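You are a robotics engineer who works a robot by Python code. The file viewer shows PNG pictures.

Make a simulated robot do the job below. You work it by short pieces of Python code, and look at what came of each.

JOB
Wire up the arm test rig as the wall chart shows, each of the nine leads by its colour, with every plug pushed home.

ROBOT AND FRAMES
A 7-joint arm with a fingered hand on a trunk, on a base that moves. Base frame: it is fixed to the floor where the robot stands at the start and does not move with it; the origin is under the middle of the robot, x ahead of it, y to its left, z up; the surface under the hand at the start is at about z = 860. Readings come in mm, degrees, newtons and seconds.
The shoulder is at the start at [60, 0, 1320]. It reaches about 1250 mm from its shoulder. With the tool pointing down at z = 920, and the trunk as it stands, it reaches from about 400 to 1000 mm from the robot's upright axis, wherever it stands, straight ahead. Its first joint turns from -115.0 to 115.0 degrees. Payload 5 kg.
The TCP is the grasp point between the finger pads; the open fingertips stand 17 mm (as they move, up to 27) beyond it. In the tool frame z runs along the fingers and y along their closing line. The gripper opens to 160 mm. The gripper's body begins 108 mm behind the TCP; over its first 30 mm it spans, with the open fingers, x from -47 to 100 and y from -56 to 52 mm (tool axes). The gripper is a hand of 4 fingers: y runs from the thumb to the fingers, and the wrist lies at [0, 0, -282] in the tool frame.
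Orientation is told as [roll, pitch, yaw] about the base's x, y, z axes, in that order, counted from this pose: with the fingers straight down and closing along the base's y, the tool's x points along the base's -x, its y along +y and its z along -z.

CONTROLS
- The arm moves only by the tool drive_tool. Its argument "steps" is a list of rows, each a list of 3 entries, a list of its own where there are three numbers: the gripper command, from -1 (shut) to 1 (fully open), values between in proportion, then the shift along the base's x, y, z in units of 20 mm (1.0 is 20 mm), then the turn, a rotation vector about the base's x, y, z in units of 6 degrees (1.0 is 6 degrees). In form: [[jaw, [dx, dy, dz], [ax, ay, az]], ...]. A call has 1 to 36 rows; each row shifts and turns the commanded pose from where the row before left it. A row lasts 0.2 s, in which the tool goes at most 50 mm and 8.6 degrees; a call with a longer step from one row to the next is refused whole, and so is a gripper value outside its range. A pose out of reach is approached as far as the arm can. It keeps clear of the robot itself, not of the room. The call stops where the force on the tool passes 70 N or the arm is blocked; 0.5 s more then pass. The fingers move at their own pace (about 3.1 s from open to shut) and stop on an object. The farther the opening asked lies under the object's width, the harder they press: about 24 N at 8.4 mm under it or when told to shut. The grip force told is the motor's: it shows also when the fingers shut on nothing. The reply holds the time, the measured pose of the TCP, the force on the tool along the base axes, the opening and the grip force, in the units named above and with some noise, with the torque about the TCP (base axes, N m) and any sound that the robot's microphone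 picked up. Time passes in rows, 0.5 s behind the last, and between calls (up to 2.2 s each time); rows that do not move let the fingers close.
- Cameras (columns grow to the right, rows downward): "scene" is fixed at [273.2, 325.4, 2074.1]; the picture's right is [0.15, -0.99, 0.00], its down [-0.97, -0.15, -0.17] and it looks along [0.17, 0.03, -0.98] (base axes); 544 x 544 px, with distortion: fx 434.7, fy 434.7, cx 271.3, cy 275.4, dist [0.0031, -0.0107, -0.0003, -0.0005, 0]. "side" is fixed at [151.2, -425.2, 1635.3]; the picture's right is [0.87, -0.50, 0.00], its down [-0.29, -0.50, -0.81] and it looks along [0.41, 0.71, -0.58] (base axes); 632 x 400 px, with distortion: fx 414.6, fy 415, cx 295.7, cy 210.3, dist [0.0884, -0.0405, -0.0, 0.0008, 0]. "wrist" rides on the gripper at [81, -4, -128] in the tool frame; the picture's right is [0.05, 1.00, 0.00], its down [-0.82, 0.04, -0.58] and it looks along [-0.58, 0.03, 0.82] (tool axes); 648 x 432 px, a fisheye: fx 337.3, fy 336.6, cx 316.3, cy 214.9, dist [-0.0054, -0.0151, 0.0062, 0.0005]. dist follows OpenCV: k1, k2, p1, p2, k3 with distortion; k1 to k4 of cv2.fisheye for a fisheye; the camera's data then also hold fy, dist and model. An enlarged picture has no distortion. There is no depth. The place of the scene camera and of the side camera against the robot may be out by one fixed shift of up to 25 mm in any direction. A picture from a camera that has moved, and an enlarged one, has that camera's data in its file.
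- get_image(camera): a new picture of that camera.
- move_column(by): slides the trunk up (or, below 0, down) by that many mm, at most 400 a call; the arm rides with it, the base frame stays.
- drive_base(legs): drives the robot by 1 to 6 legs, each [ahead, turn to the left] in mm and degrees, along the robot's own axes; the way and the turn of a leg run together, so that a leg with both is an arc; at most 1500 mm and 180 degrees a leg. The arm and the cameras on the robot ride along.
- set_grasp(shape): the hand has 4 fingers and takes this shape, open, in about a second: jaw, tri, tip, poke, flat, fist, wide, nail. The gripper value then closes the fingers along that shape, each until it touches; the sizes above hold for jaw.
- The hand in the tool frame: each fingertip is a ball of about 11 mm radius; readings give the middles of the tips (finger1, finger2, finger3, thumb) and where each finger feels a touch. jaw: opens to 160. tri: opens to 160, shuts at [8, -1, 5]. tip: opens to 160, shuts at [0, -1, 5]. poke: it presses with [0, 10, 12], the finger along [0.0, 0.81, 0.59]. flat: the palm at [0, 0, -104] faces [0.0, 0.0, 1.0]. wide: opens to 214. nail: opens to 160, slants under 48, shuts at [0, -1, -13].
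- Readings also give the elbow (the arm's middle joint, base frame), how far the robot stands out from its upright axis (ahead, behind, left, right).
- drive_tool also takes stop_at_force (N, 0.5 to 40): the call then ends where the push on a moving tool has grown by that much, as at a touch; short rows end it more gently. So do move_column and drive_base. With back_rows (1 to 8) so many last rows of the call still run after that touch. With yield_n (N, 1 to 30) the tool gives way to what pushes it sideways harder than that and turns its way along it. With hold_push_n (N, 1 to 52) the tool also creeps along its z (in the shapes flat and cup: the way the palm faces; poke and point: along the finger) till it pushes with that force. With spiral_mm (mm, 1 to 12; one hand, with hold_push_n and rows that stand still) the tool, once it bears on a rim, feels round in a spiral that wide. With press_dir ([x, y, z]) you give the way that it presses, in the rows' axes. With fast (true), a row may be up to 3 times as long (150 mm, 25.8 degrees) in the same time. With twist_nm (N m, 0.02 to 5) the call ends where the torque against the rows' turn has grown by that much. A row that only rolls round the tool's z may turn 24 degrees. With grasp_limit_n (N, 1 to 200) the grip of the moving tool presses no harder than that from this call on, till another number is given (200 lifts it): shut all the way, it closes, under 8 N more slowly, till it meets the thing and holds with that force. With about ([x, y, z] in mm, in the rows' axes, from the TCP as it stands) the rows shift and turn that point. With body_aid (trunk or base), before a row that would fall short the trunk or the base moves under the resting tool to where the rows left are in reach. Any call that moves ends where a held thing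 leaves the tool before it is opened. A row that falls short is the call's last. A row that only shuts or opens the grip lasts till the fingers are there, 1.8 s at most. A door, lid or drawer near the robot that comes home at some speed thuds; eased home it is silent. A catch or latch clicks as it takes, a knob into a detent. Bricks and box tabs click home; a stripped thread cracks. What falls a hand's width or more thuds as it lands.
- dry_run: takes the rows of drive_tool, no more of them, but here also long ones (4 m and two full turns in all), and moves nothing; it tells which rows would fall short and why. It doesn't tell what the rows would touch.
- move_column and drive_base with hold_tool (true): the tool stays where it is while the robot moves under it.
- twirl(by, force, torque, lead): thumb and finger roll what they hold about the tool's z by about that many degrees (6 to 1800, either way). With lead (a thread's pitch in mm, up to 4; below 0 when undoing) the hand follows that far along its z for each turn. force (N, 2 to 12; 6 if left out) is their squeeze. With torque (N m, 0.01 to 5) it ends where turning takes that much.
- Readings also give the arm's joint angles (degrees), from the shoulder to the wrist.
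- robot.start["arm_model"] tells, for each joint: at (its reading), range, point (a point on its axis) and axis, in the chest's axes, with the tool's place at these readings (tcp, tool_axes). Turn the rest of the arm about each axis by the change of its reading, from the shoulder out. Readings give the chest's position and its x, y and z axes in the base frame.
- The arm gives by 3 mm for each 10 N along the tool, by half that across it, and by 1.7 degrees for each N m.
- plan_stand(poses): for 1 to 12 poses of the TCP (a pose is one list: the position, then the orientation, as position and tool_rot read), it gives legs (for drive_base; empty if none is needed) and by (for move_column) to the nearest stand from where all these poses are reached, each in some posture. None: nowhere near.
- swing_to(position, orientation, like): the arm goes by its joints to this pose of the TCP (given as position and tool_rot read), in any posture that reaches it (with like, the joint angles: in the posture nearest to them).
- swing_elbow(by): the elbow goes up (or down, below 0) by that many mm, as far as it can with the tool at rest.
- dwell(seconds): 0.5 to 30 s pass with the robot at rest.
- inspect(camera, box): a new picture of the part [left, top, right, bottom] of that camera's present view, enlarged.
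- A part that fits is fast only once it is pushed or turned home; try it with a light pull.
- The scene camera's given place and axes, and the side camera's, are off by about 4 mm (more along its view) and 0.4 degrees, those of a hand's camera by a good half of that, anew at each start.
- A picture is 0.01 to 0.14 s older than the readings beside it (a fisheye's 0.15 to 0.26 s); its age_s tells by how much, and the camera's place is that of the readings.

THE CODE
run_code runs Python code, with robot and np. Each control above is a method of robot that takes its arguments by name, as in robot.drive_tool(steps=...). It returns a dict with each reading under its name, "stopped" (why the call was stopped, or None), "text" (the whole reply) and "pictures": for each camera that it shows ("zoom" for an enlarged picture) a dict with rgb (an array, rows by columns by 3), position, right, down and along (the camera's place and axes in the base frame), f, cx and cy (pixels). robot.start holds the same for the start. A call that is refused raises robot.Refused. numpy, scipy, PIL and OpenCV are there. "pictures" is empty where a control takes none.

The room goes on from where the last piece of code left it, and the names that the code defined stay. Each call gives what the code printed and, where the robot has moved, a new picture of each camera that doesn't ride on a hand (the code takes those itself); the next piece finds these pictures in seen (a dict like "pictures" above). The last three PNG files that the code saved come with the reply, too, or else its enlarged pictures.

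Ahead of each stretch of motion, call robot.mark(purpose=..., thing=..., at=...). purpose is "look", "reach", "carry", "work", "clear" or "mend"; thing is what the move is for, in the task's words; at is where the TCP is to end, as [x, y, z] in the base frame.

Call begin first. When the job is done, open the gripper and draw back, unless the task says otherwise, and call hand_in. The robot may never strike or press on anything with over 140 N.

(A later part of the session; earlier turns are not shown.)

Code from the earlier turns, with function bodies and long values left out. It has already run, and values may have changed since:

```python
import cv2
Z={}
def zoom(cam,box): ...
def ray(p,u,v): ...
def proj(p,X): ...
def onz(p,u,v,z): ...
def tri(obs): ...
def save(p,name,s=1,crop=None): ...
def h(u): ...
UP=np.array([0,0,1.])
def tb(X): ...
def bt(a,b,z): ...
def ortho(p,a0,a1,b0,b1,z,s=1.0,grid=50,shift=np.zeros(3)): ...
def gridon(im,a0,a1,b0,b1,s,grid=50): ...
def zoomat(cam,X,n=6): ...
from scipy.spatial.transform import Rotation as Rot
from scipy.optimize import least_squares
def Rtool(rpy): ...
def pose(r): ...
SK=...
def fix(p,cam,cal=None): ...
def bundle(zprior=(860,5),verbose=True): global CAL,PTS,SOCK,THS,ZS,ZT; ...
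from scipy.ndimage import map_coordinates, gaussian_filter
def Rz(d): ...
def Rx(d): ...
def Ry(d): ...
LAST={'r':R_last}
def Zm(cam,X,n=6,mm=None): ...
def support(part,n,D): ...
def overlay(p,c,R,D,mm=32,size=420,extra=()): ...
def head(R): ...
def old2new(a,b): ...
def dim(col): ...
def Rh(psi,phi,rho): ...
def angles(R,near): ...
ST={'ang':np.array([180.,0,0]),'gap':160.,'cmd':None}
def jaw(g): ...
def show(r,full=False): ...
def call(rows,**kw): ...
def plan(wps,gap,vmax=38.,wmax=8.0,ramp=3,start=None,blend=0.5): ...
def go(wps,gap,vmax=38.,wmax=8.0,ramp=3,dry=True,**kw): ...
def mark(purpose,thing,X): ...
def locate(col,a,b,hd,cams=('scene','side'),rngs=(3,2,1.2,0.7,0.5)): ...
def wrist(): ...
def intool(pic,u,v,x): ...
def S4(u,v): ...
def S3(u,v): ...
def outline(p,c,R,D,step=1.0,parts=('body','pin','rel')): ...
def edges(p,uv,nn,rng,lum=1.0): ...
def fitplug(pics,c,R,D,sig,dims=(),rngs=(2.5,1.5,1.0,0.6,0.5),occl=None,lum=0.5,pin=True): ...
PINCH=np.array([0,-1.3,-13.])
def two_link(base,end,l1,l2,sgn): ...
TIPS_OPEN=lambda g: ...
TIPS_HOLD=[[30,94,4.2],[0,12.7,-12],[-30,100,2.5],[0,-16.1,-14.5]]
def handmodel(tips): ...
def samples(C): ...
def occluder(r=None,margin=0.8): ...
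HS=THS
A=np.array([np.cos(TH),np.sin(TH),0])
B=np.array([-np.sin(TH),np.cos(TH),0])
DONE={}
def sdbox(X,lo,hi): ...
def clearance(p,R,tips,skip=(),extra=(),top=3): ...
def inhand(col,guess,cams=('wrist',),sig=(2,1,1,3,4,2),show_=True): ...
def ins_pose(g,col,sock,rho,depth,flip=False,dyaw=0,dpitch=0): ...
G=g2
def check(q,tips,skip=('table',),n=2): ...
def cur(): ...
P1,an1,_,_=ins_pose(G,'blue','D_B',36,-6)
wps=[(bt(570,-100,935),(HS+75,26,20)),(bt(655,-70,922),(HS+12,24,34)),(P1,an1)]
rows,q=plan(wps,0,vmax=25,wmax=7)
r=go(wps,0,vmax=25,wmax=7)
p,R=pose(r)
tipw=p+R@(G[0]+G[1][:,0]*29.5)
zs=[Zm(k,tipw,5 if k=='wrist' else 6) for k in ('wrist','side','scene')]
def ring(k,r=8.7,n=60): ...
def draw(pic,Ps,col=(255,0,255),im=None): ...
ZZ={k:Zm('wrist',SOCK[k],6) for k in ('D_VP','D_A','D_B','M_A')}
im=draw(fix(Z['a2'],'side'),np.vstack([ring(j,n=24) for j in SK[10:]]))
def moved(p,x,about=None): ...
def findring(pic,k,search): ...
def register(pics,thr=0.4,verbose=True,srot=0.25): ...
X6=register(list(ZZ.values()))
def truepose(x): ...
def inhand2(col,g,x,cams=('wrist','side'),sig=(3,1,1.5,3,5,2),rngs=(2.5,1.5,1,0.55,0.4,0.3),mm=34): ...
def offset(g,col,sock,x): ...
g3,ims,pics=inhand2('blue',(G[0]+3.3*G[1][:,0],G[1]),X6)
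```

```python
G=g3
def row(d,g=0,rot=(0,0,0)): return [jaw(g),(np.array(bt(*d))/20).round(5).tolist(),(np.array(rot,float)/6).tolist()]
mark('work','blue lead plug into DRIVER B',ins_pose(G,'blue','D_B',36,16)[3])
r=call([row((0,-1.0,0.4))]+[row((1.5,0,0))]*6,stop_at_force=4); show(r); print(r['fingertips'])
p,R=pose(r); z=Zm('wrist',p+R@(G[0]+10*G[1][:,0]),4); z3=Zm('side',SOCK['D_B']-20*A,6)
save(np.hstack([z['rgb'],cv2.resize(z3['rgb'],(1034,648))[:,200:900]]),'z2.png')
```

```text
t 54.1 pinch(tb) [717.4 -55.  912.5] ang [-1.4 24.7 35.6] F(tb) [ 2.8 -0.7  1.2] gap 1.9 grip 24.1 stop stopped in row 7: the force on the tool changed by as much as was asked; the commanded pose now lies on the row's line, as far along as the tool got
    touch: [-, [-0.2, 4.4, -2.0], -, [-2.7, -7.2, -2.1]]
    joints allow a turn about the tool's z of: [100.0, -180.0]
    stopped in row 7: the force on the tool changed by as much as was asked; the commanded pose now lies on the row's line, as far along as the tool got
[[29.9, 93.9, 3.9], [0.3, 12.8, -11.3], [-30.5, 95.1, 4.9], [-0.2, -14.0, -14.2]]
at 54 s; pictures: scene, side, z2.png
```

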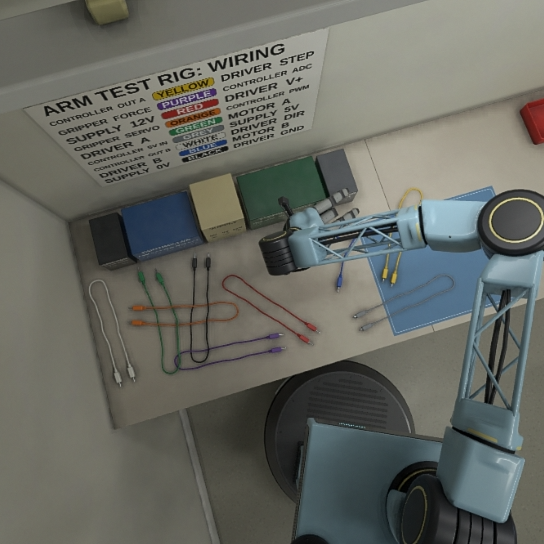

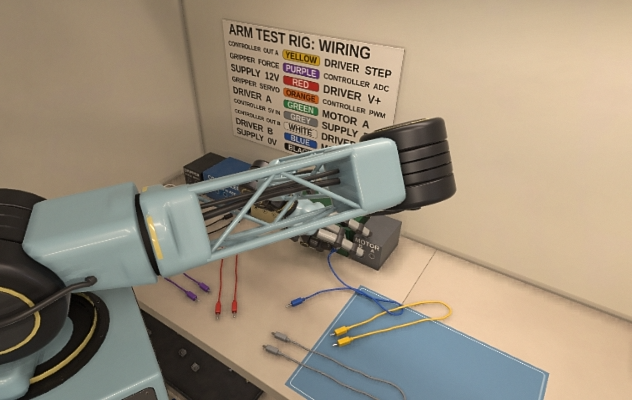

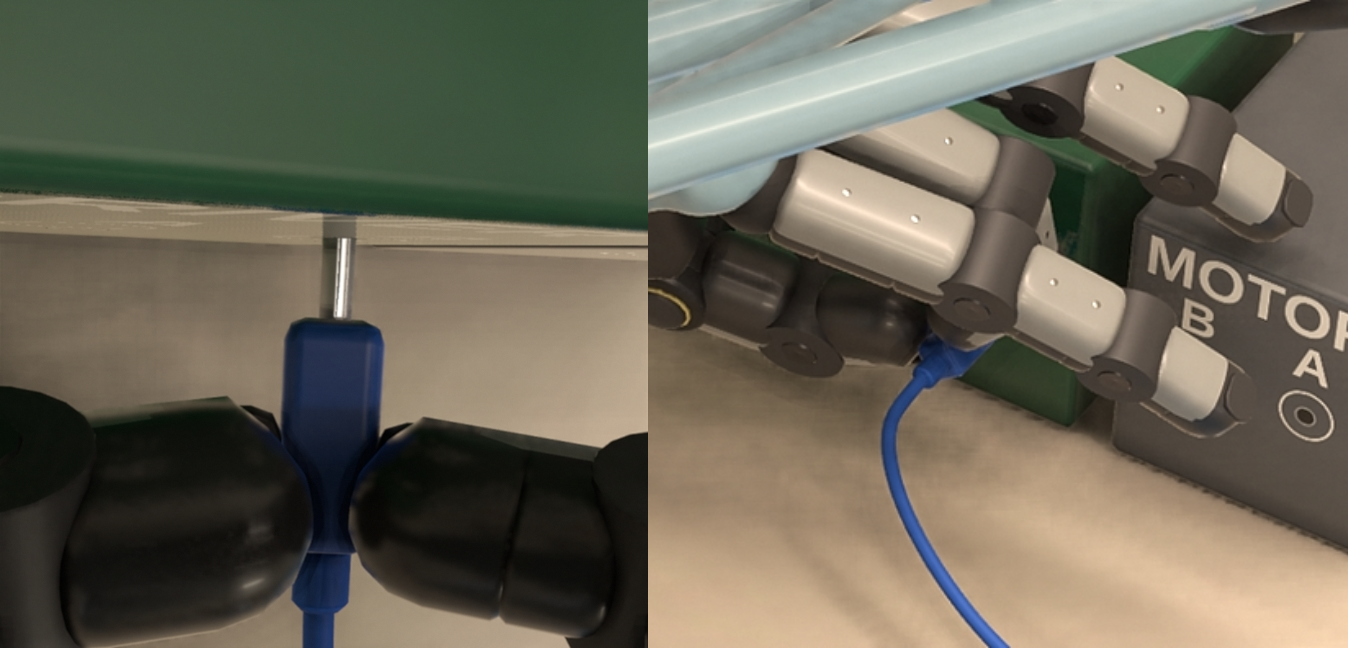

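```python
r=call([row((1.75,0,0))]*4); show(r); print(r['fingertips'])
p,R=pose(r); z0=Zm('wrist',p+R@(G[0]+10*G[1][:,0]),4)
r=call([row((1.5,0,0))]*5,stop_at_force=12); show(r); print(r['fingertips'])
p,R=pose(r); z=Zm('wrist',p+R@(G[0]+10*G[1][:,0]),4); z3=Zm('side',SOCK['D_B']-20*A,6)
save(np.hstack([z0['rgb'],z['rgb'],cv2.resize(z3['rgb'],(1034,648))[:,300:800]]),'z2.png')
```

```text
t 55.2 pinch(tb) [722.6 -56.2 911.9] ang [-1.3 24.6 35.6] F(tb) [-7.  -0.3  2.1] gap 2.0 grip 24.0 stop None
    touch: [-, [-0.3, 4.6, -1.9], -, [-0.3, -7.5, -1.7]]
    joints allow a turn about the tool's z of: [100.0, -180.0]
[[29.7, 95.0, 4.9], [0.3, 12.8, -11.3], [-30.5, 95.1, 4.9], [-0.2, -14.0, -14.2]]
t 56.6 pinch(tb) [726.4 -54.9 911.8] ang [-1.3 24.6 35.6] F(tb) [-11.5  -2.    3.3] gap 2.1 grip 23.3 stop None
    touch: [-, [0.1, 5.1, -1.5], -, [-1.6, -7.1, -1.7]]
    joints allow a turn about the tool's z of: [110.0, -180.0]
    heard: snap
[[29.7, 95.0, 4.9], [0.3, 12.8, -11.3], [-30.5, 95.1, 4.9], [-0.2, -14.0, -14.2]]
at 57 s; pictures: scene, side, z2.png
```

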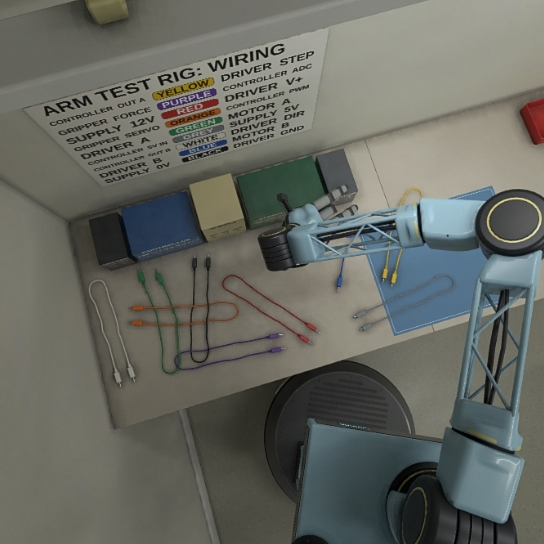

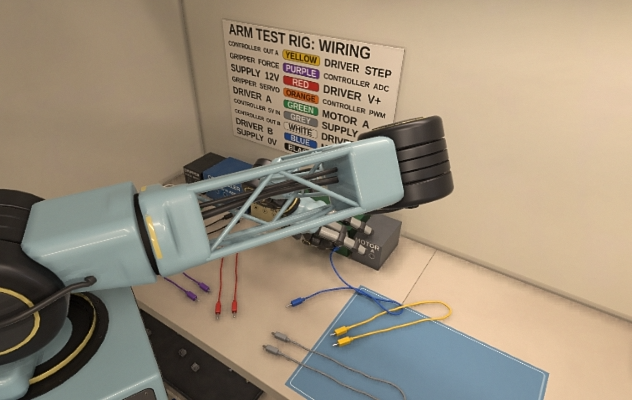

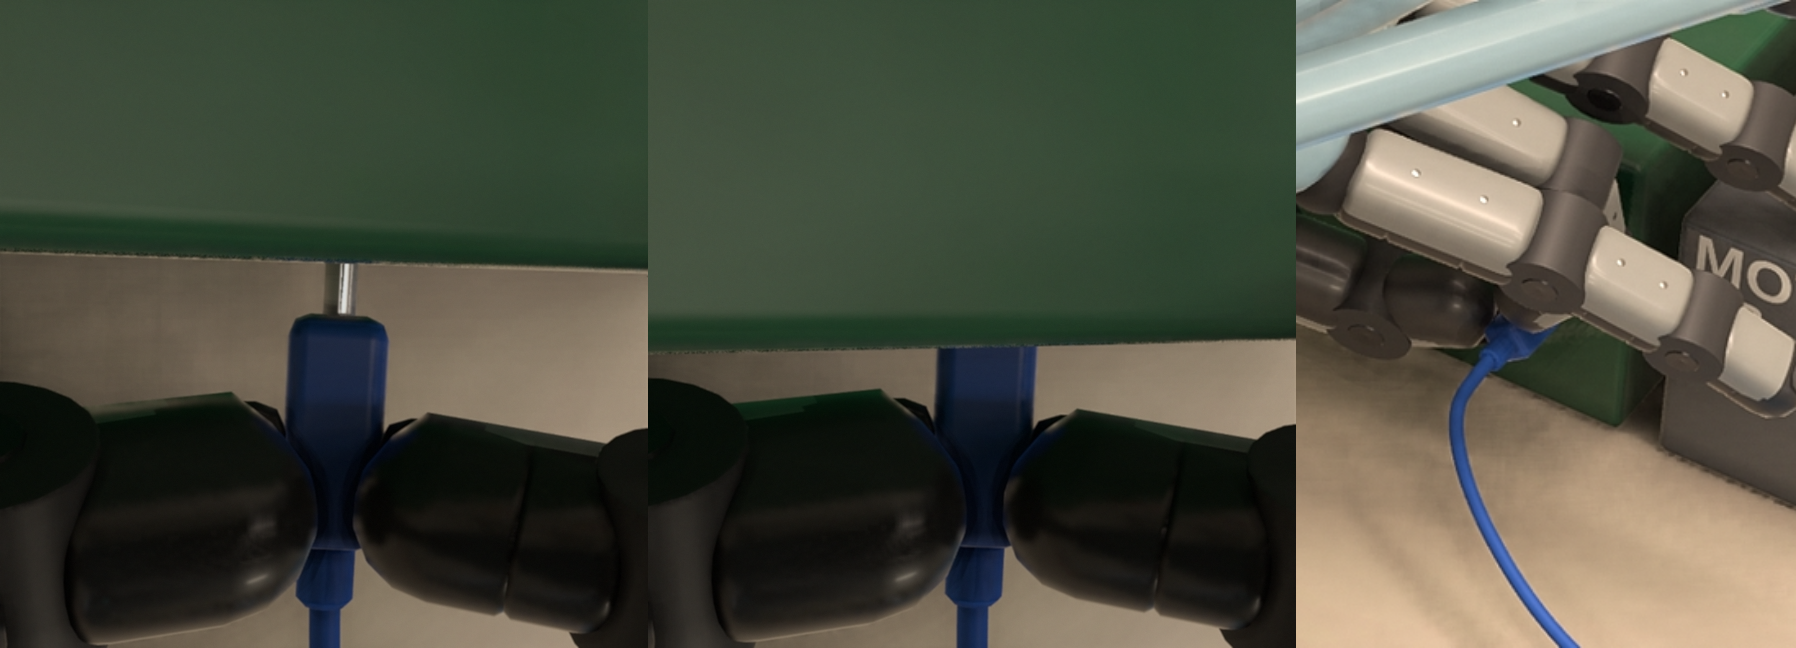

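```python
r=call([row((-1.1,0,0))]*3+[row((0,0,0))]*2); show(r)
p,R=pose(r); z=Zm('wrist',p+R@(G[0]+10*G[1][:,0]),4); z3=Zm('side',SOCK['D_B']-20*A,6)
save(np.hstack([z['rgb'],cv2.resize(z3['rgb'],(1034,648))[:,300:800]]),'z2.png')
DONE['D_B']='blue'
```

```text
t 57.7 pinch(tb) [726.3 -55.  912. ] ang [-1.3 24.6 35.6] F(tb) [-5.3 -0.5  1.7] gap 1.7 grip 23.8 stop None
    mean force: [-5.71, -2.56, 1.19]
    touch: [-, [-0.5, 4.6, -2.8], -, [0.7, -6.9, -1.8]]
    joints allow a turn about the tool's z of: [100.0, -180.0]
at 58 s; pictures: scene, side, z2.png
```

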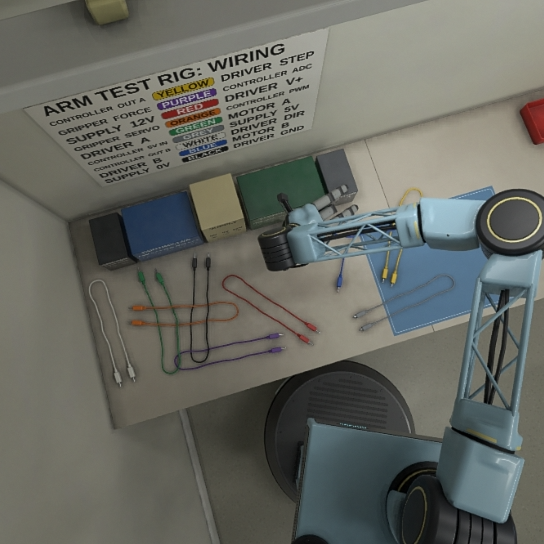

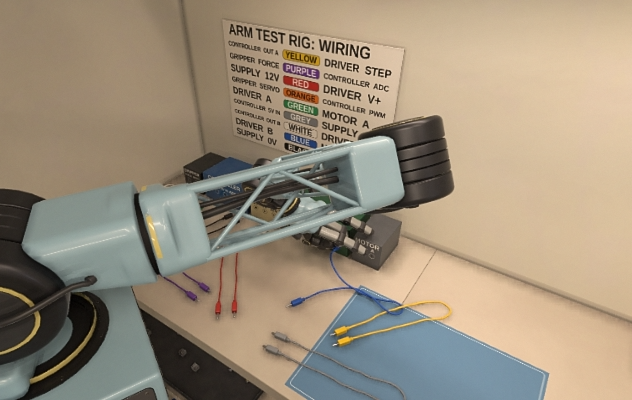

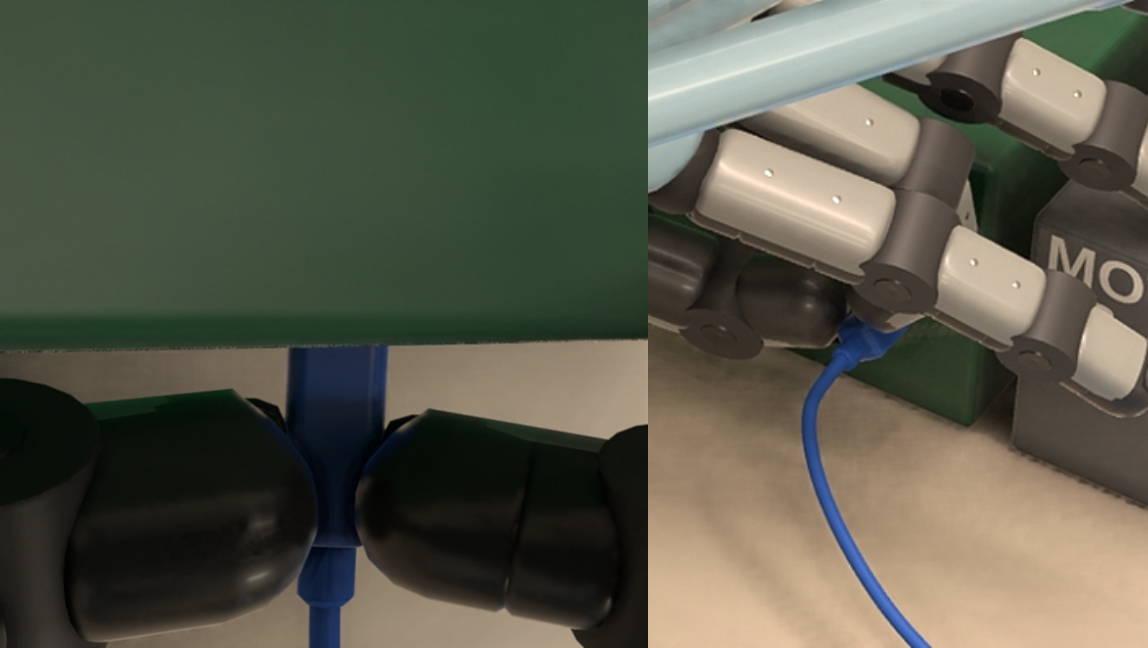

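```python
r=call([row((-1.7,0,0))]*3+[row((0,0,0))]*2); show(r)
p,R=pose(r); z=Zm('wrist',p+R@(G[0]+10*G[1][:,0]),4)
c,Rp,ims=locate('blue',538,-87,118,cams=('side',))
save(np.hstack([z['rgb'],cv2.resize(ims[0],(648,648))]),'z2.png')
```

```text
t 58.8 pinch(tb) [726.  -58.2 912.4] ang [-1.3 24.9 35.5] F(tb) [8.5 1.2 0.4] gap 1.3 grip 23.3 stop None
    mean force: [7.52, 4.62, 1.27]
    touch: [-, [0.3, 5.9, -0.6], -, [0.6, -7.0, -2.3]]
    joints allow a turn about the tool's z of: [100.0, -180.0]
blue [539.4 -84.4 865.4] 113.6 sd [0.26, 0.4, 0.3, 1.0, 0.99, 2.25]
at 59 s; pictures: scene, side, z2.png
```

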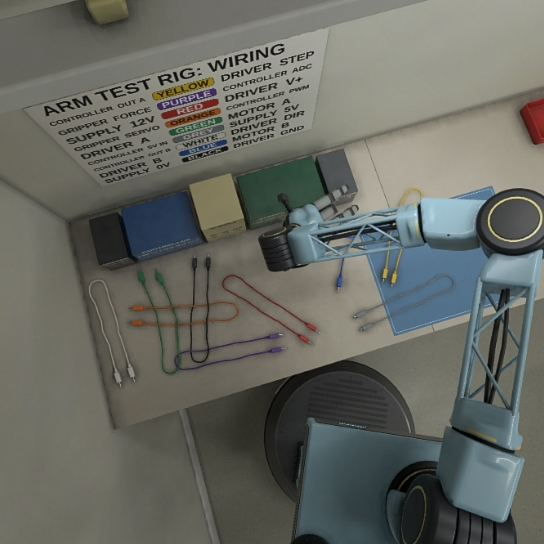

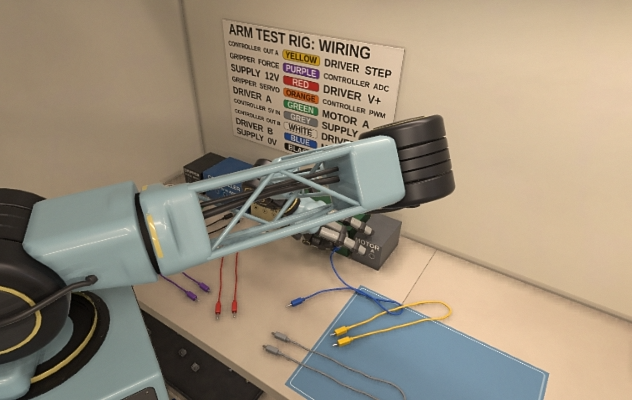

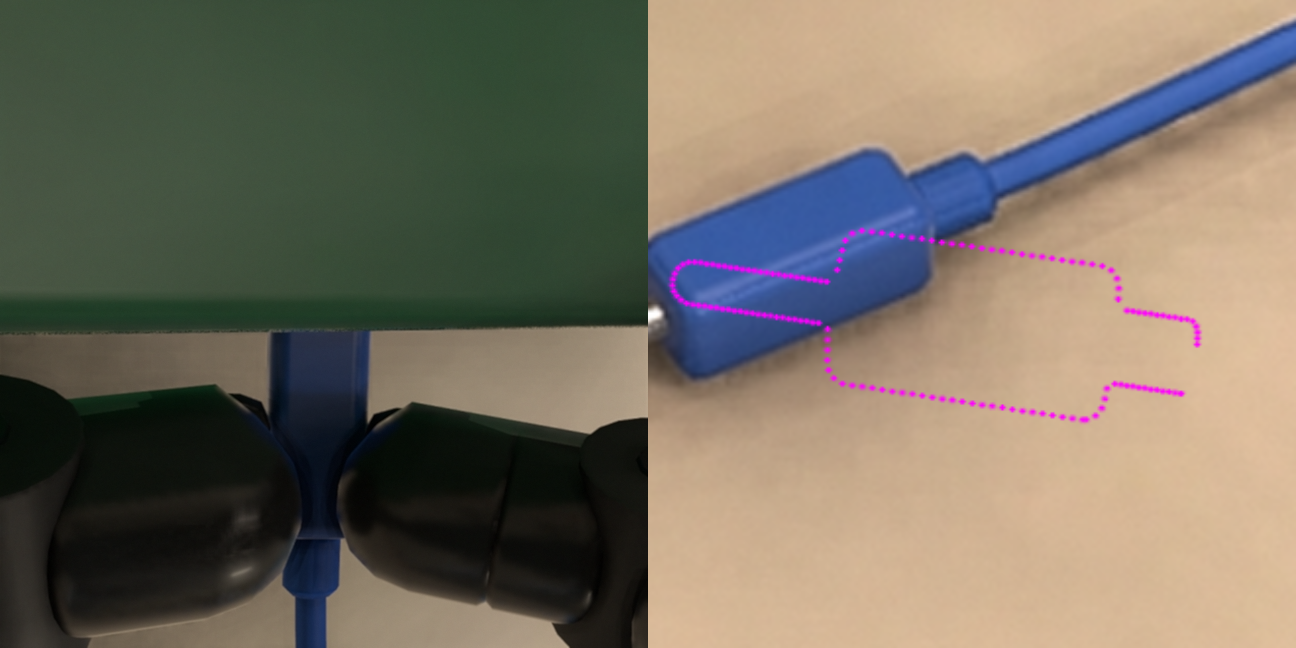

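```python
r=call([row((2,0,0))]*3); show(r)
def findplug(col,a,b,cams=('scene','side'),span=20,hds=range(0,360,10)):
    """coarse search by colour, then edge fit"""
    c=bt(a,b,ZT+5.8); pics=[Zm(k,c) for k in cams]; best=None
    ims=[ortho(p,a-45,a+45,b-45,b+45,ZT+7,2.0) for p in pics]
    return ims
ims=findplug('blue',535,-65)
save(np.hstack([gridon(cv2.resize(i,None,fx=2.5,fy=2.5),490,580,-110,-20,5,10) for i in ims]),'z.png')
```

```text
t 59.9 pinch(tb) [726.2 -58.1 912.5] ang [-1.2 24.5 35.6] F(tb) [-2.1  0.1  1.2] gap 1.4 grip 24.1 stop None
    touch: [-, [0.3, 5.5, -2.5], -, [-1.0, -6.8, -1.8]]
    joints allow a turn about the tool's z of: [110.0, -180.0]
at 60 s; pictures: scene, side, z.png
```

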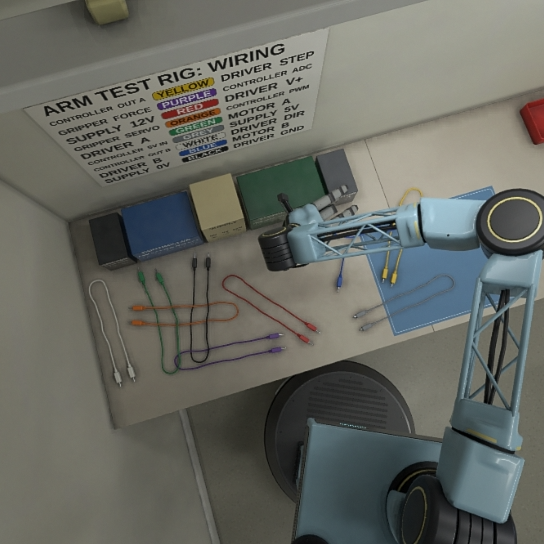

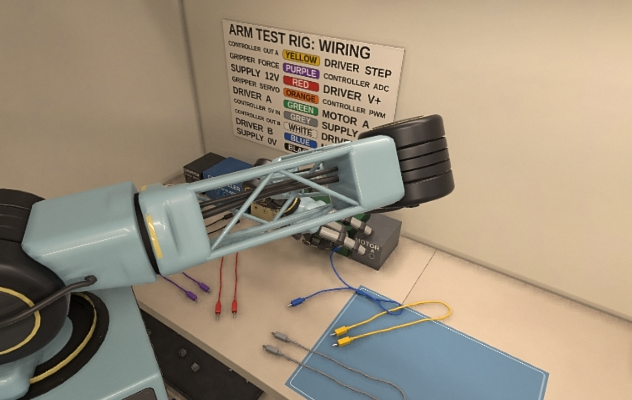

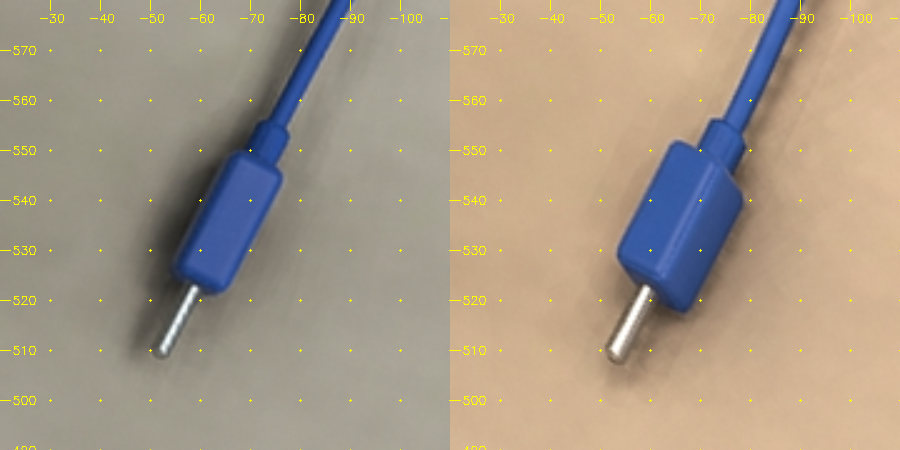

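```python
def locate(col,a,b,hd,cams=('scene','side'),rngs=(3,2,1.2,0.7,0.5),sig=(4,4,0.5,6,1.5,8),z=None):
    c=bt(a,b,ZT+5.8 if z is None else z); pics=[Zm(k,c) for k in cams]
    c,R,D,sd=fitplug(pics,c,Rz(hd+HS),dim(col),sig,rngs=rngs,lum=0.5 if col not in('black','grey','white') else 1.0)
    e=Rot.from_matrix(R).as_euler('ZYX',degrees=True)
    print(col,tb(c),'heading %.1f pitch %.1f roll %.1f'%(e[0]-HS,-e[1],e[2]),'sd',np.round(sd,2).tolist())
    return c,R,[overlay(p,c,R,D,size=330) for p in pics]
PHI,RHO0=28,9
def pickpose(c,R,near,flip=False,phi=None,rho=None,back=8.5,side=1.2,up=0):
    phi=PHI if phi is None else phi; rho=RHO0 if rho is None else rho
    hd=head(R); x=Rz(hd)[:,0]; y=Rz(hd)[:,1]
    P=c-back*x+(-side if flip else side)*y; P[2]=ZT+16+up
    psi=hd+(180 if flip else 0); psi=psi+360*np.round((near-psi)/360)
    return P,np.array([psi,-phi if flip else phi,rho])
def away(d=20,backa=5):
    P,an=cur(); R=Rh(*an); return (P-d*R[:,2]-backa*A,an)
def release(g=16):
    r=call([[jaw(g),[0,0,0],[0,0,0]]],grasp_limit_n=200); return r
def travel(wps,gap,tips,vmax=32,wmax=7.5,minclear=3,skip=(),run=True,**kw):
    rows,q=plan(wps,gap,vmax,wmax); ck=check(q[1:],tips,skip=skip); print('rows',len(rows),'clear',ck)
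    t=robot.dry_run(steps=rows[:36])['text'].split('\n')[0]
    if not t.startswith('every row') or ck[0][0]<minclear or not run: print('NOT RUN',t); return None
    return go(wps,gap,vmax,wmax,**kw)
def lookpick(col,c,R,sig=(4,4,0.3,5,1,4),n=4):
    z=Zm('wrist',c,n); c3,R3,D,sd=fitplug([z],c,R,dim(col),sig,rngs=(3,2,1,0.55,0.4,0.3),occl=occluder(),lum=0.5 if col not in('black','grey','white') else 1.0)
    e=Rot.from_matrix(R3).as_euler('ZYX',degrees=True); print('wrist fit',tb(c3),'heading %.1f roll %.1f'%(e[0]-HS,e[2]),'shift',tb(c3-c))
    return c3,R3,overlay(z,c3,R3,D,mm=38,size=500)
c,R,ims=locate('blue',535.5,-65.5,152)
Pk,ak=pickpose(c,R,HS+150)
mark('clear','blue lead plug in DRIVER B',away()[0])
release()
mark('reach','blue lead, second plug',Pk)
r=travel([away(),(bt(630,-50,950),(HS+45,26,22)),(bt(555,-68,925),(ak[0]-15,28,11)),(Pk+[0,0,18],ak)],18,TIPS_OPEN(18),skip=('D_B',))
c,R,im=lookpick('blue',c,R)
z3=Zm('side',SOCK['D_B']-20*A,6)
save(np.hstack([im,cv2.resize(z3['rgb'],(798,500))]),'z.png')
```

```text
blue [535.6 -65.5 865.5] heading 153.5 pitch 0.7 roll 6.0 sd [0.11, 0.07, 0.12, 1.22, 0.56, 0.33]
rows 25 clear [(14.5, 'driver', 'thd', 0), (19.2, 'table', 'thd', 24)]
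t 67.5 pinch(tb) [542.4 -68.9 893.1] ang [153.4  27.9   9.5] F(tb) [-0.2 -0.2  0.7] gap 17.8 grip 0.1 stop None
    joints allow a turn about the tool's z of: [300.0, -140.0]
   rows 25 err [-0.3  1.4 -0.4] [-0.1 -0.1  0.5] q [-1.4, 57.4, 13.4, 108.9, 4.2, 40.4, -83.6]
wrist fit [534.7 -65.4 865.6] heading 152.7 roll 1.8 shift [-0.9  0.1  0.1]
at 68 s; pictures: scene, side, z.png
```

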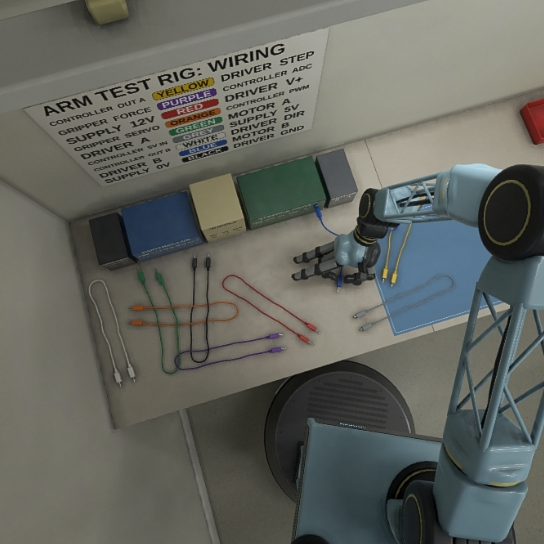

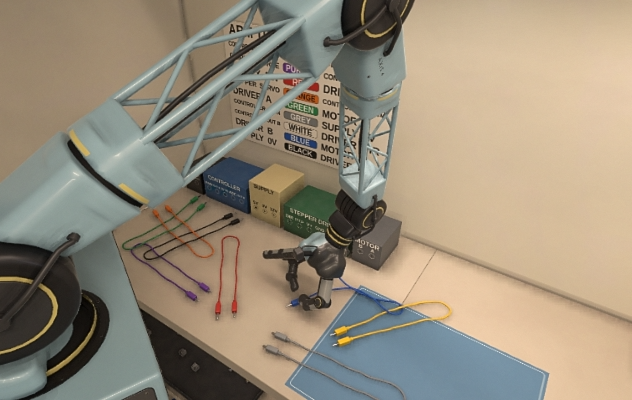

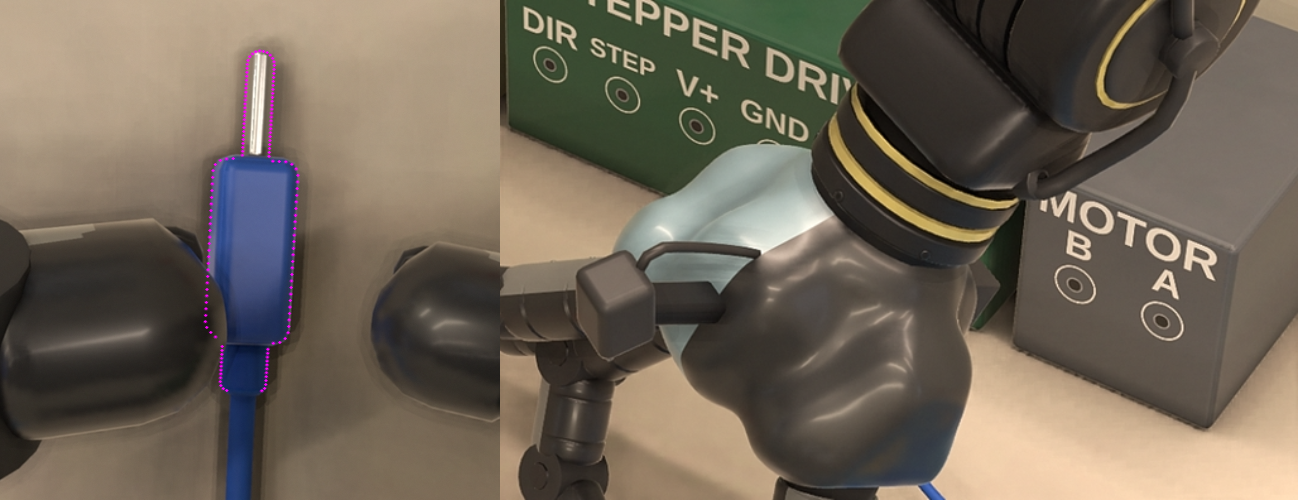

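```python
GS=G
def grasp(c,R,flip=False,gap=18,**kw):
    P0,a0=cur(); Pk,ak=pickpose(c,R,a0[0],flip,**kw)
    d=Pk-P0; rv=np.degrees(Rot.from_matrix(Rh(*ak)@Rh(*a0).T).as_rotvec())
    hz=-d[2]; n=max(2,int(np.ceil((hz-3)/5))); rows=[]
    for i in range(n):
        w=0.5 if i<2 else 0
        rows.append([jaw(gap),((np.r_[d[:2]*w,-(hz-3)/n])/20).tolist(),(rv*w/6).tolist()])
    rows+=[[jaw(gap),[0,0,-0.1],[0,0,0]]]*5
    r=call(rows,stop_at_force=4); show(r)
    zt=cur()[0][2]-ZT
    if zt>19: print('touch too high',zt); return None
    r=call([[-1,[0,0,0],[0,0,0]]]*2,hold_push_n=3,press_dir=[0,0,-1],grasp_limit_n=5); show(r); print(r['fingertips'])
    return r
def lift(n=4):
    r=call([[-1,[0,0,z/20],[0,0,0]] for z in (1.5,1.5,2,3,4,4)],grasp_limit_n=24); show(r); print(r['fingertips']); return r
def handpic(n=4):
    p,R=pose(LAST['r']); return Zm('wrist',p+R@np.array([6,0,5.]),n)
r=grasp(c,R); z0=handpic()
if r:
    mark('carry','blue lead plug to MOTOR B',ins_pose(GS,'blue','M_B',5,16)[3])
    r=lift()
    g,ims,pics=inhand2('blue',GS,np.zeros(6),cams=('wrist','side'),sig=(3,1,1.5,3,5,2))
    save(np.hstack([cv2.resize(z0['rgb'],(600,600))]+ims),'z.png')
for rho in (-5,0,5,10,15):
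    _,an,R_,p_=ins_pose(GS,'blue','M_B',rho,16); print(rho,clearance(p_,R_,TIPS_HOLD),clearance(p_,R_,TIPS_OPEN(16)))
```

```text
t 69.1 pinch(tb) [542.4 -71.3 876.3] ang [152.9  27.8   8.9] F(tb) [-0.1 -0.4  1.1] gap 18.0 grip 0.0 stop stopped in row 6: the force on the tool changed by as much as was asked; the commanded pose now lies on the row's line, as far along as the tool got
    touch: [-, -, -, [-8.5, -22.6, -1.7]]
    joints allow a turn about the tool's z of: [300.0, -140.0]
    stopped in row 6: the force on the tool changed by as much as was asked; the commanded pose now lies on the row's line, as far along as the tool got
t 71.2 pinch(tb) [542.3 -71.2 876.2] ang [153.1  27.7   9.2] F(tb) [0.5 1.8 2.9] gap 7.2 grip 4.7 stop None
    mean force: [0.13, 0.47, 3.25]
    touch: [-, [-2.2, 4.6, -8.1], [-34.0, 103.5, 7.3], [-4.5, -6.5, -7.3]]
    joints allow a turn about the tool's z of: [300.0, -140.0]
[[29.7, 101.2, 0.7], [0.3, 12.9, -12.3], [-30.1, 106.3, -0.7], [-0.7, -17.3, -14.5]]
t 73.5 pinch(tb) [542.3 -72.2 891.9] ang [153.   28.1   8.8] F(tb) [ 0.7 -0.2 -0.6] gap 2.8 grip 23.8 stop None
    touch: [-, [-0.9, 3.8, -5.2], -, [-2.2, -8.1, -4.6]]
    joints allow a turn about the tool's z of: [300.0, -140.0]
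[[29.7, 94.7, 3.6], [-0.8, 12.3, -12.4], [-29.7, 96.5, 4.2], [-0.3, -16.2, -14.3]]
in hand: centre [3.41, -1.29, -0.14] tip [30.01, -1.48, 12.62] phi 25.6 delta -0.4 sd [0.09, 0.05, 0.22, 0.97, 1.18, 0.12]
-5 [(10.5, 'table', 'f3d'), (10.9, 'motor', 'thd'), (11.9, 'D_B', 'thm')] [(9.6, 'D_B', 'thm'), (10.6, 'motor', 'thd'), (12.5, 'driver', 'thm')]
0 [(8.0, 'D_B', 'thm'), (10.9, 'motor', 'thd'), (12.2, 'D_Br', 'thm')] [(5.3, 'D_B', 'thm'), (9.3, 'D_Br', 'thm'), (10.6, 'motor', 'thd')]
5 [(4.0, 'D_B', 'thm'), (8.2, 'D_Br', 'thm'), (10.9, 'motor', 'thd')] [(1.0, 'D_B', 'thm'), (5.1, 'D_Br', 'thm'), (10.6, 'motor', 'thd')]
10 [(0.2, 'D_B', 'thm'), (4.4, 'D_Br', 'thm'), (10.9, 'motor', 'thd')] [(-3.3, 'D_B', 'thm'), (0.9, 'D_Br', 'thm'), (10.6, 'motor', 'thd')]
15 [(-3.7, 'D_B', 'thm'), (0.5, 'D_Br', 'thm'), (10.9, 'motor', 'thd')] [(-7.4, 'D_B', 'thm'), (-3.1, 'D_Br', 'thm'), (10.6, 'motor', 'thd')]
at 74 s; pictures: scene, side, z.png
```

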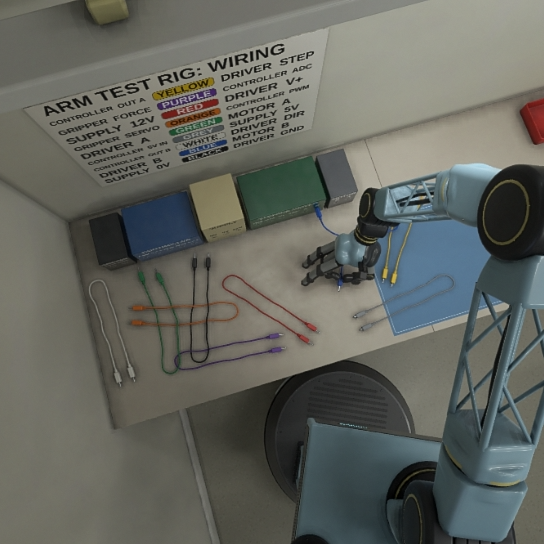

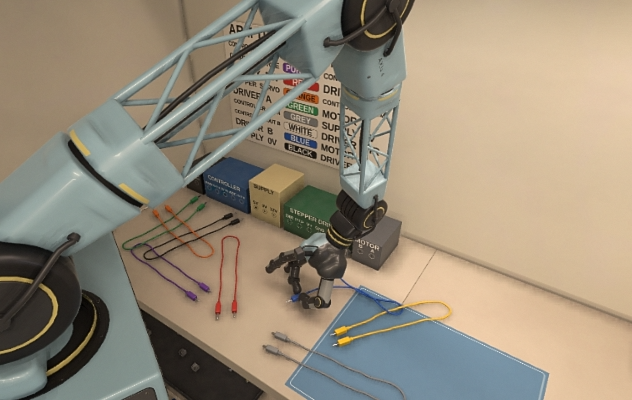

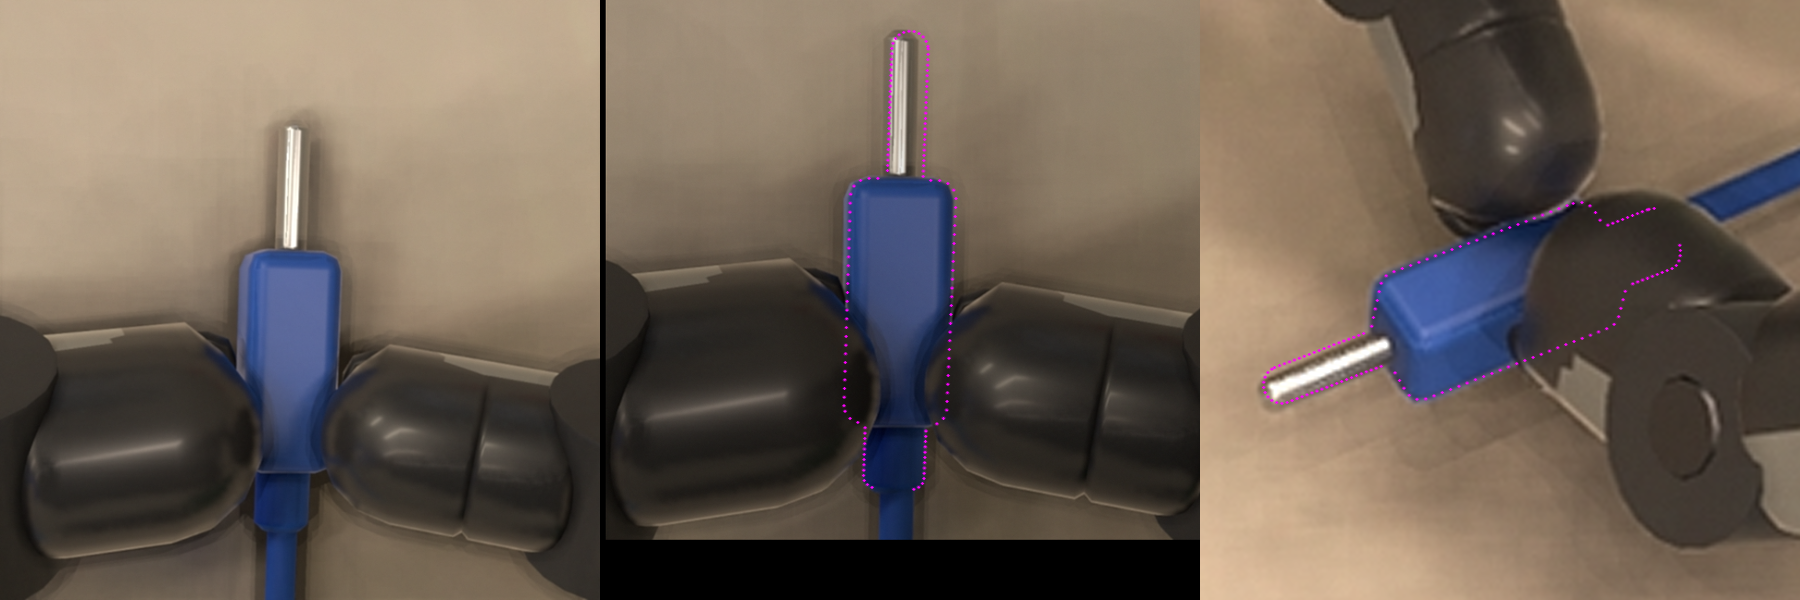

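```python
def edges(p,uv,nn,rng,lum=1.0,sc=8,pin=False):
    key='flp' if pin else 'fl'
    if key not in p:
        im=p['rgb']
        if pin:
            k=int(2.6*sc)|1; im=cv2.morphologyEx(im,cv2.MORPH_OPEN,cv2.getStructuringElement(cv2.MORPH_ELLIPSE,(k,k)))
        p[key]=gaussian_filter(np.log(np.minimum(im.astype(float),235)+12),(0.8,0.8,0))
    s_=np.arange(-rng,rng+0.01,0.25); tg=np.stack([-nn[:,1],nn[:,0]],-1); prof=0
    for o in (-3,-1.5,0,1.5,3):
        q=uv[:,None]+s_[None,:,None]*nn[:,None]+o*tg[:,None]*(1 if sc>4 else 0.5)
        prof=prof+np.stack([map_coordinates(p[key][...,ch],[q[...,1],q[...,0]],order=1,mode='nearest') for ch in range(3)],-1)/5
    g=np.gradient(prof,axis=1)*4; gm=g.mean(-1,keepdims=True)
    g=np.sqrt((lum*gm[...,0])**2+4*((g-gm)**2).sum(-1))
    i=(g*np.exp(-0.5*(s_/(rng*0.9))**2)).argmax(1); gs=g[np.arange(len(i)),i]
    H,W=p['rgb'].shape[:2]
    ok=(i>0)&(i<len(s_)-1)&(uv[:,0]>2)&(uv[:,1]>2)&(uv[:,0]<W-3)&(uv[:,1]<H-3)
    return s_[i],np.where(ok,np.minimum(gs/0.04,1),0)
def fitplug(pics,c,R,D,sig,dims=(),rngs=(2.5,1.5,1.0,0.6,0.5),occl=None,lum=0.5,pin=True,slack=0):
    c0=np.array(c,float); R0_=R.copy(); nd=len(dims); x=np.zeros(9+nd); sig=np.array(list(sig)+[1.0]*nd+[max(slack,1e-3)]*3,float)
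    def un(x):
        D_=dict(D)
        for k,v in zip(dims,x[6:]): D_[k]=D[k]+v
        return c0+R0_@x[:3],R0_@Rot.from_rotvec(np.radians(x[3:6])).as_matrix(),D_
    off=lambda p,x: 0 if p.get('cam')=='wrist' else x[-3:]
    for rg in rngs:
        c,R,D_=un(x); data=[]
        for p in pics:
            sc=p['f']/np.linalg.norm(c-p['position']); cc=c+off(p,x)
            f,nn=outline(p,cc,R,D_,parts=('body','rel','pin') if (pin and rg<=1.0) else ('body','rel')); uv=proj(p,cc+f(D_)@R.T)
            d,w=edges(p,uv,nn,max(rg*sc,1.5),lum,sc); m=f.part=='pin'
            if m.any():
                d[m],w[m]=edges(p,uv[m],nn[m],max(rg*sc,1.5),1.0,sc,True); w[m]*=0.7
            if occl is not None: w=w*occl(p,c+f(D_)@R.T)
            data.append((p,f,nn,uv+d[:,None]*nn,w,max(0.6,0.12*sc)))
        def res(x):
            c,R,D_=un(x)
            return np.concatenate([(((proj(p,c+off(p,x)+f(D_)@R.T)-t)*nn).sum(1)*w/sg) for p,f,nn,t,w,sg in data])
        for it in range(3):
            r0=res(x); wts=1/np.sqrt(1+(r0/((1+3*rg)/(1+it)))**2)
            s=least_squares(lambda x:np.concatenate([res(x)*wts*0.5,x/sig]),x,max_nfev=5); x=s.x
    sd=np.sqrt(np.diag(np.linalg.inv(s.jac.T@s.jac)))[:6]; fitplug.off=x[-3:]
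    return (*un(x),sd)
def inhand2(col,g,x=np.zeros(6),cams=('wrist','side'),sig=(3,1,1.5,3,2,2),rngs=(3,2,1.3,1,0.55,0.4,0.3),mm=34,slack=1.5,size=600,n=4.2):
    p0,R0_=pose(LAST['r']); p,R=truepose(x); c=p+R@g[0]; Rp=R@g[1]
    pics=[moved(Zm(k,p0+R0_@(g[0]+4*g[1][:,0]),n),x,p0) if k=='wrist' else Zm(k,c,6) for k in cams]
    rr=dict(LAST['r']); rr['position']=p
    c,Rp,D,sd=fitplug(pics,c,Rp,dim(col),sig,rngs=rngs,occl=occluder(rr),slack=slack,lum=0.5 if col not in('black','grey','white') else 1.0)
    g=(R.T@(c-p),R.T@Rp); u=g[1][:,0]; tip=g[0]+u*(D['hl']+D['pl'])
    print('in hand: centre',np.round(g[0],2).tolist(),'tip',np.round(tip,2).tolist(),'phi %.1f delta %.1f'%(np.degrees(np.arctan2(u[2],abs(u[0]))),np.degrees(np.arcsin(u[1]))),'sd',np.round(sd,2).tolist(),'off',tb(fitplug.off))
    return g,[overlay(q,c+(0 if q['cam']=='wrist' else fitplug.off),Rp,D,mm=mm,size=size) for q in pics],pics
gw,i1,_=inhand2('blue',g,cams=('wrist',))
g,ims,_=inhand2('blue',g,cams=('wrist','side','scene'))
save(np.hstack(i1+ims[:2]),'z.png')
```

```text
in hand: centre [3.42, -1.66, -0.18] tip [29.98, -2.49, 12.64] phi 25.8 delta -1.6 sd [0.11, 0.05, 0.51, 1.02, 1.38, 0.13] off [0. 0. 0.]
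in hand: centre [3.03, -1.64, 0.49] tip [29.37, -2.47, 13.75] phi 26.7 delta -1.6 sd [0.09, 0.04, 0.58, 0.74, 0.56, 0.12] off [ 1.6  1.8 -1.5]
at 74 s; pictures: z.png
```

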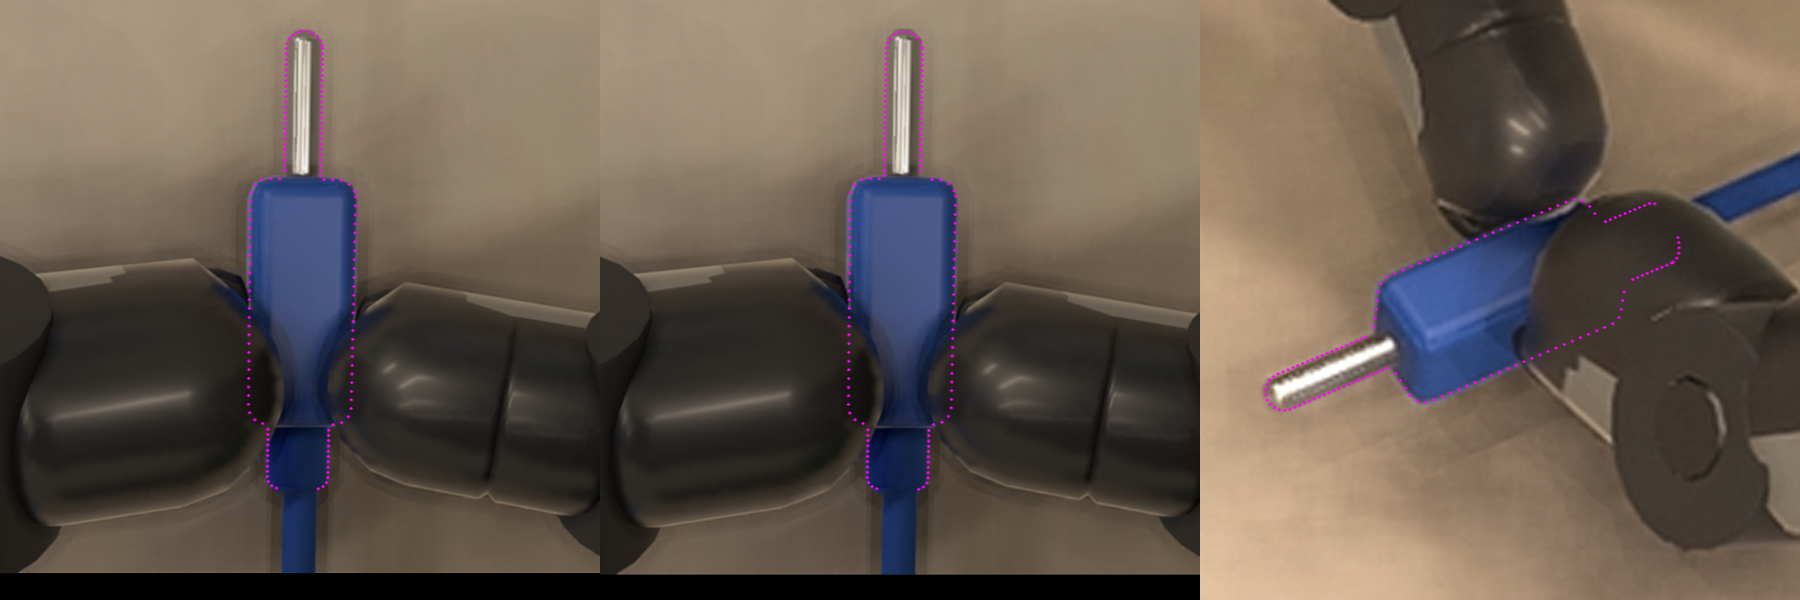

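```python
G=g
def atsocket(col,sock,cams=('wrist',),sig=(3,1,1.5,3,1.5,2),show_side=True):
    global G,X6
    i=SK.index(sock); p,R=pose(LAST['r'])
    ks=[SK[j] for j in range(max(0,i-3),min(len(SK),i+4)) if SK[j] not in DONE]
    pics=[Zm('wrist',SOCK[k],6) for k in ks]
    X6=register(pics)
    G,ims,_=inhand2(col,G,X6,cams=cams,sig=sig,slack=0.4,size=520)
    e=offset(G,col,sock,X6)
    pt,Rt=truepose(X6); z=moved(pics[ks.index(sock)],X6,p); D=dim(col); tip=pt+Rt@(G[0]+G[1][:,0]*(D['hl']+D['pl']))
    f,_=outline(z,pt+Rt@G[0],Rt@G[1],D); im=draw(z,pt+Rt@G[0]+f(D)@(Rt@G[1]).T); im=draw(z,np.vstack([ring(k,7.6,16) for k in ks]),(0,255,255),im)
    ims.append(cv2.resize(im,(520,520)))
    if show_side and 'side' not in cams:
        q=Zm('side',tip,6); ims.append(overlay(q,pt+Rt@G[0],Rt@G[1],D,mm=45,size=520,extra=[SOCK[sock]]))
    save(np.hstack(ims),'z.png'); return e
P1,an1,_,_=ins_pose(G,'blue','M_B',-1,-9)
r=travel([(bt(575,-95,935),(HS+80,26,12)),(bt(655,-120,930),(HS+14,26,5)),(P1,an1)],0,TIPS_HOLD,vmax=25,wmax=7.5)
e=atsocket('blue','M_B')
```

```text
rows 24 clear [(10.7, 'D_Br', 'thm', 23), (12.5, 'table', 'f3d', 0)]
t 78.9 pinch(tb) [ 703.4 -119.9  910.4] ang [-1.6 26.7 -0.9] F(tb) [ 0.   0.8 -0.3] gap 2.7 grip 23.2 stop None
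    touch: [-, [-0.9, 5.3, -4.7], -, [-0.6, -6.5, -3.7]]
    joints allow a turn about the tool's z of: [90.0, -360.0]
   rows 24 err [ 0.4  1.4 -0.8] [-0.   0.   0.1] q [34.3, 79.9, 60.7, 119.0, 54.3, -49.0, -11.8]
true-minus-read(tb) [0.65, 1.05, -1.56] [-0.07, 0.01, 0.01] sd [0.09, 0.08, 0.31] [('D_VP', 0.67, [-0.0, -0.0]), ('D_GND', 0.66, [0.2, -0.1]), ('D_GND', 0.8, [0.1, -0.0]), ('D_A', 0.87, [-0.2, 0.1]), ('M_B', 0.9, [-0.0, -0.0]), ('M_A', 0.91, [0.0, -0.0])]
in hand: centre [3.87, -2.47, 0.89] tip [30.32, -3.29, 13.92] phi 26.2 delta -1.6 sd [0.09, 0.05, 0.59, 0.81, 1.01, 0.15] off [0. 0. 0.]
tip-socket (a,b,z) [-7.04, 3.23, -2.11] yaw -0.0 pitch 0.5
at 79 s; pictures: scene, side, z.png
```

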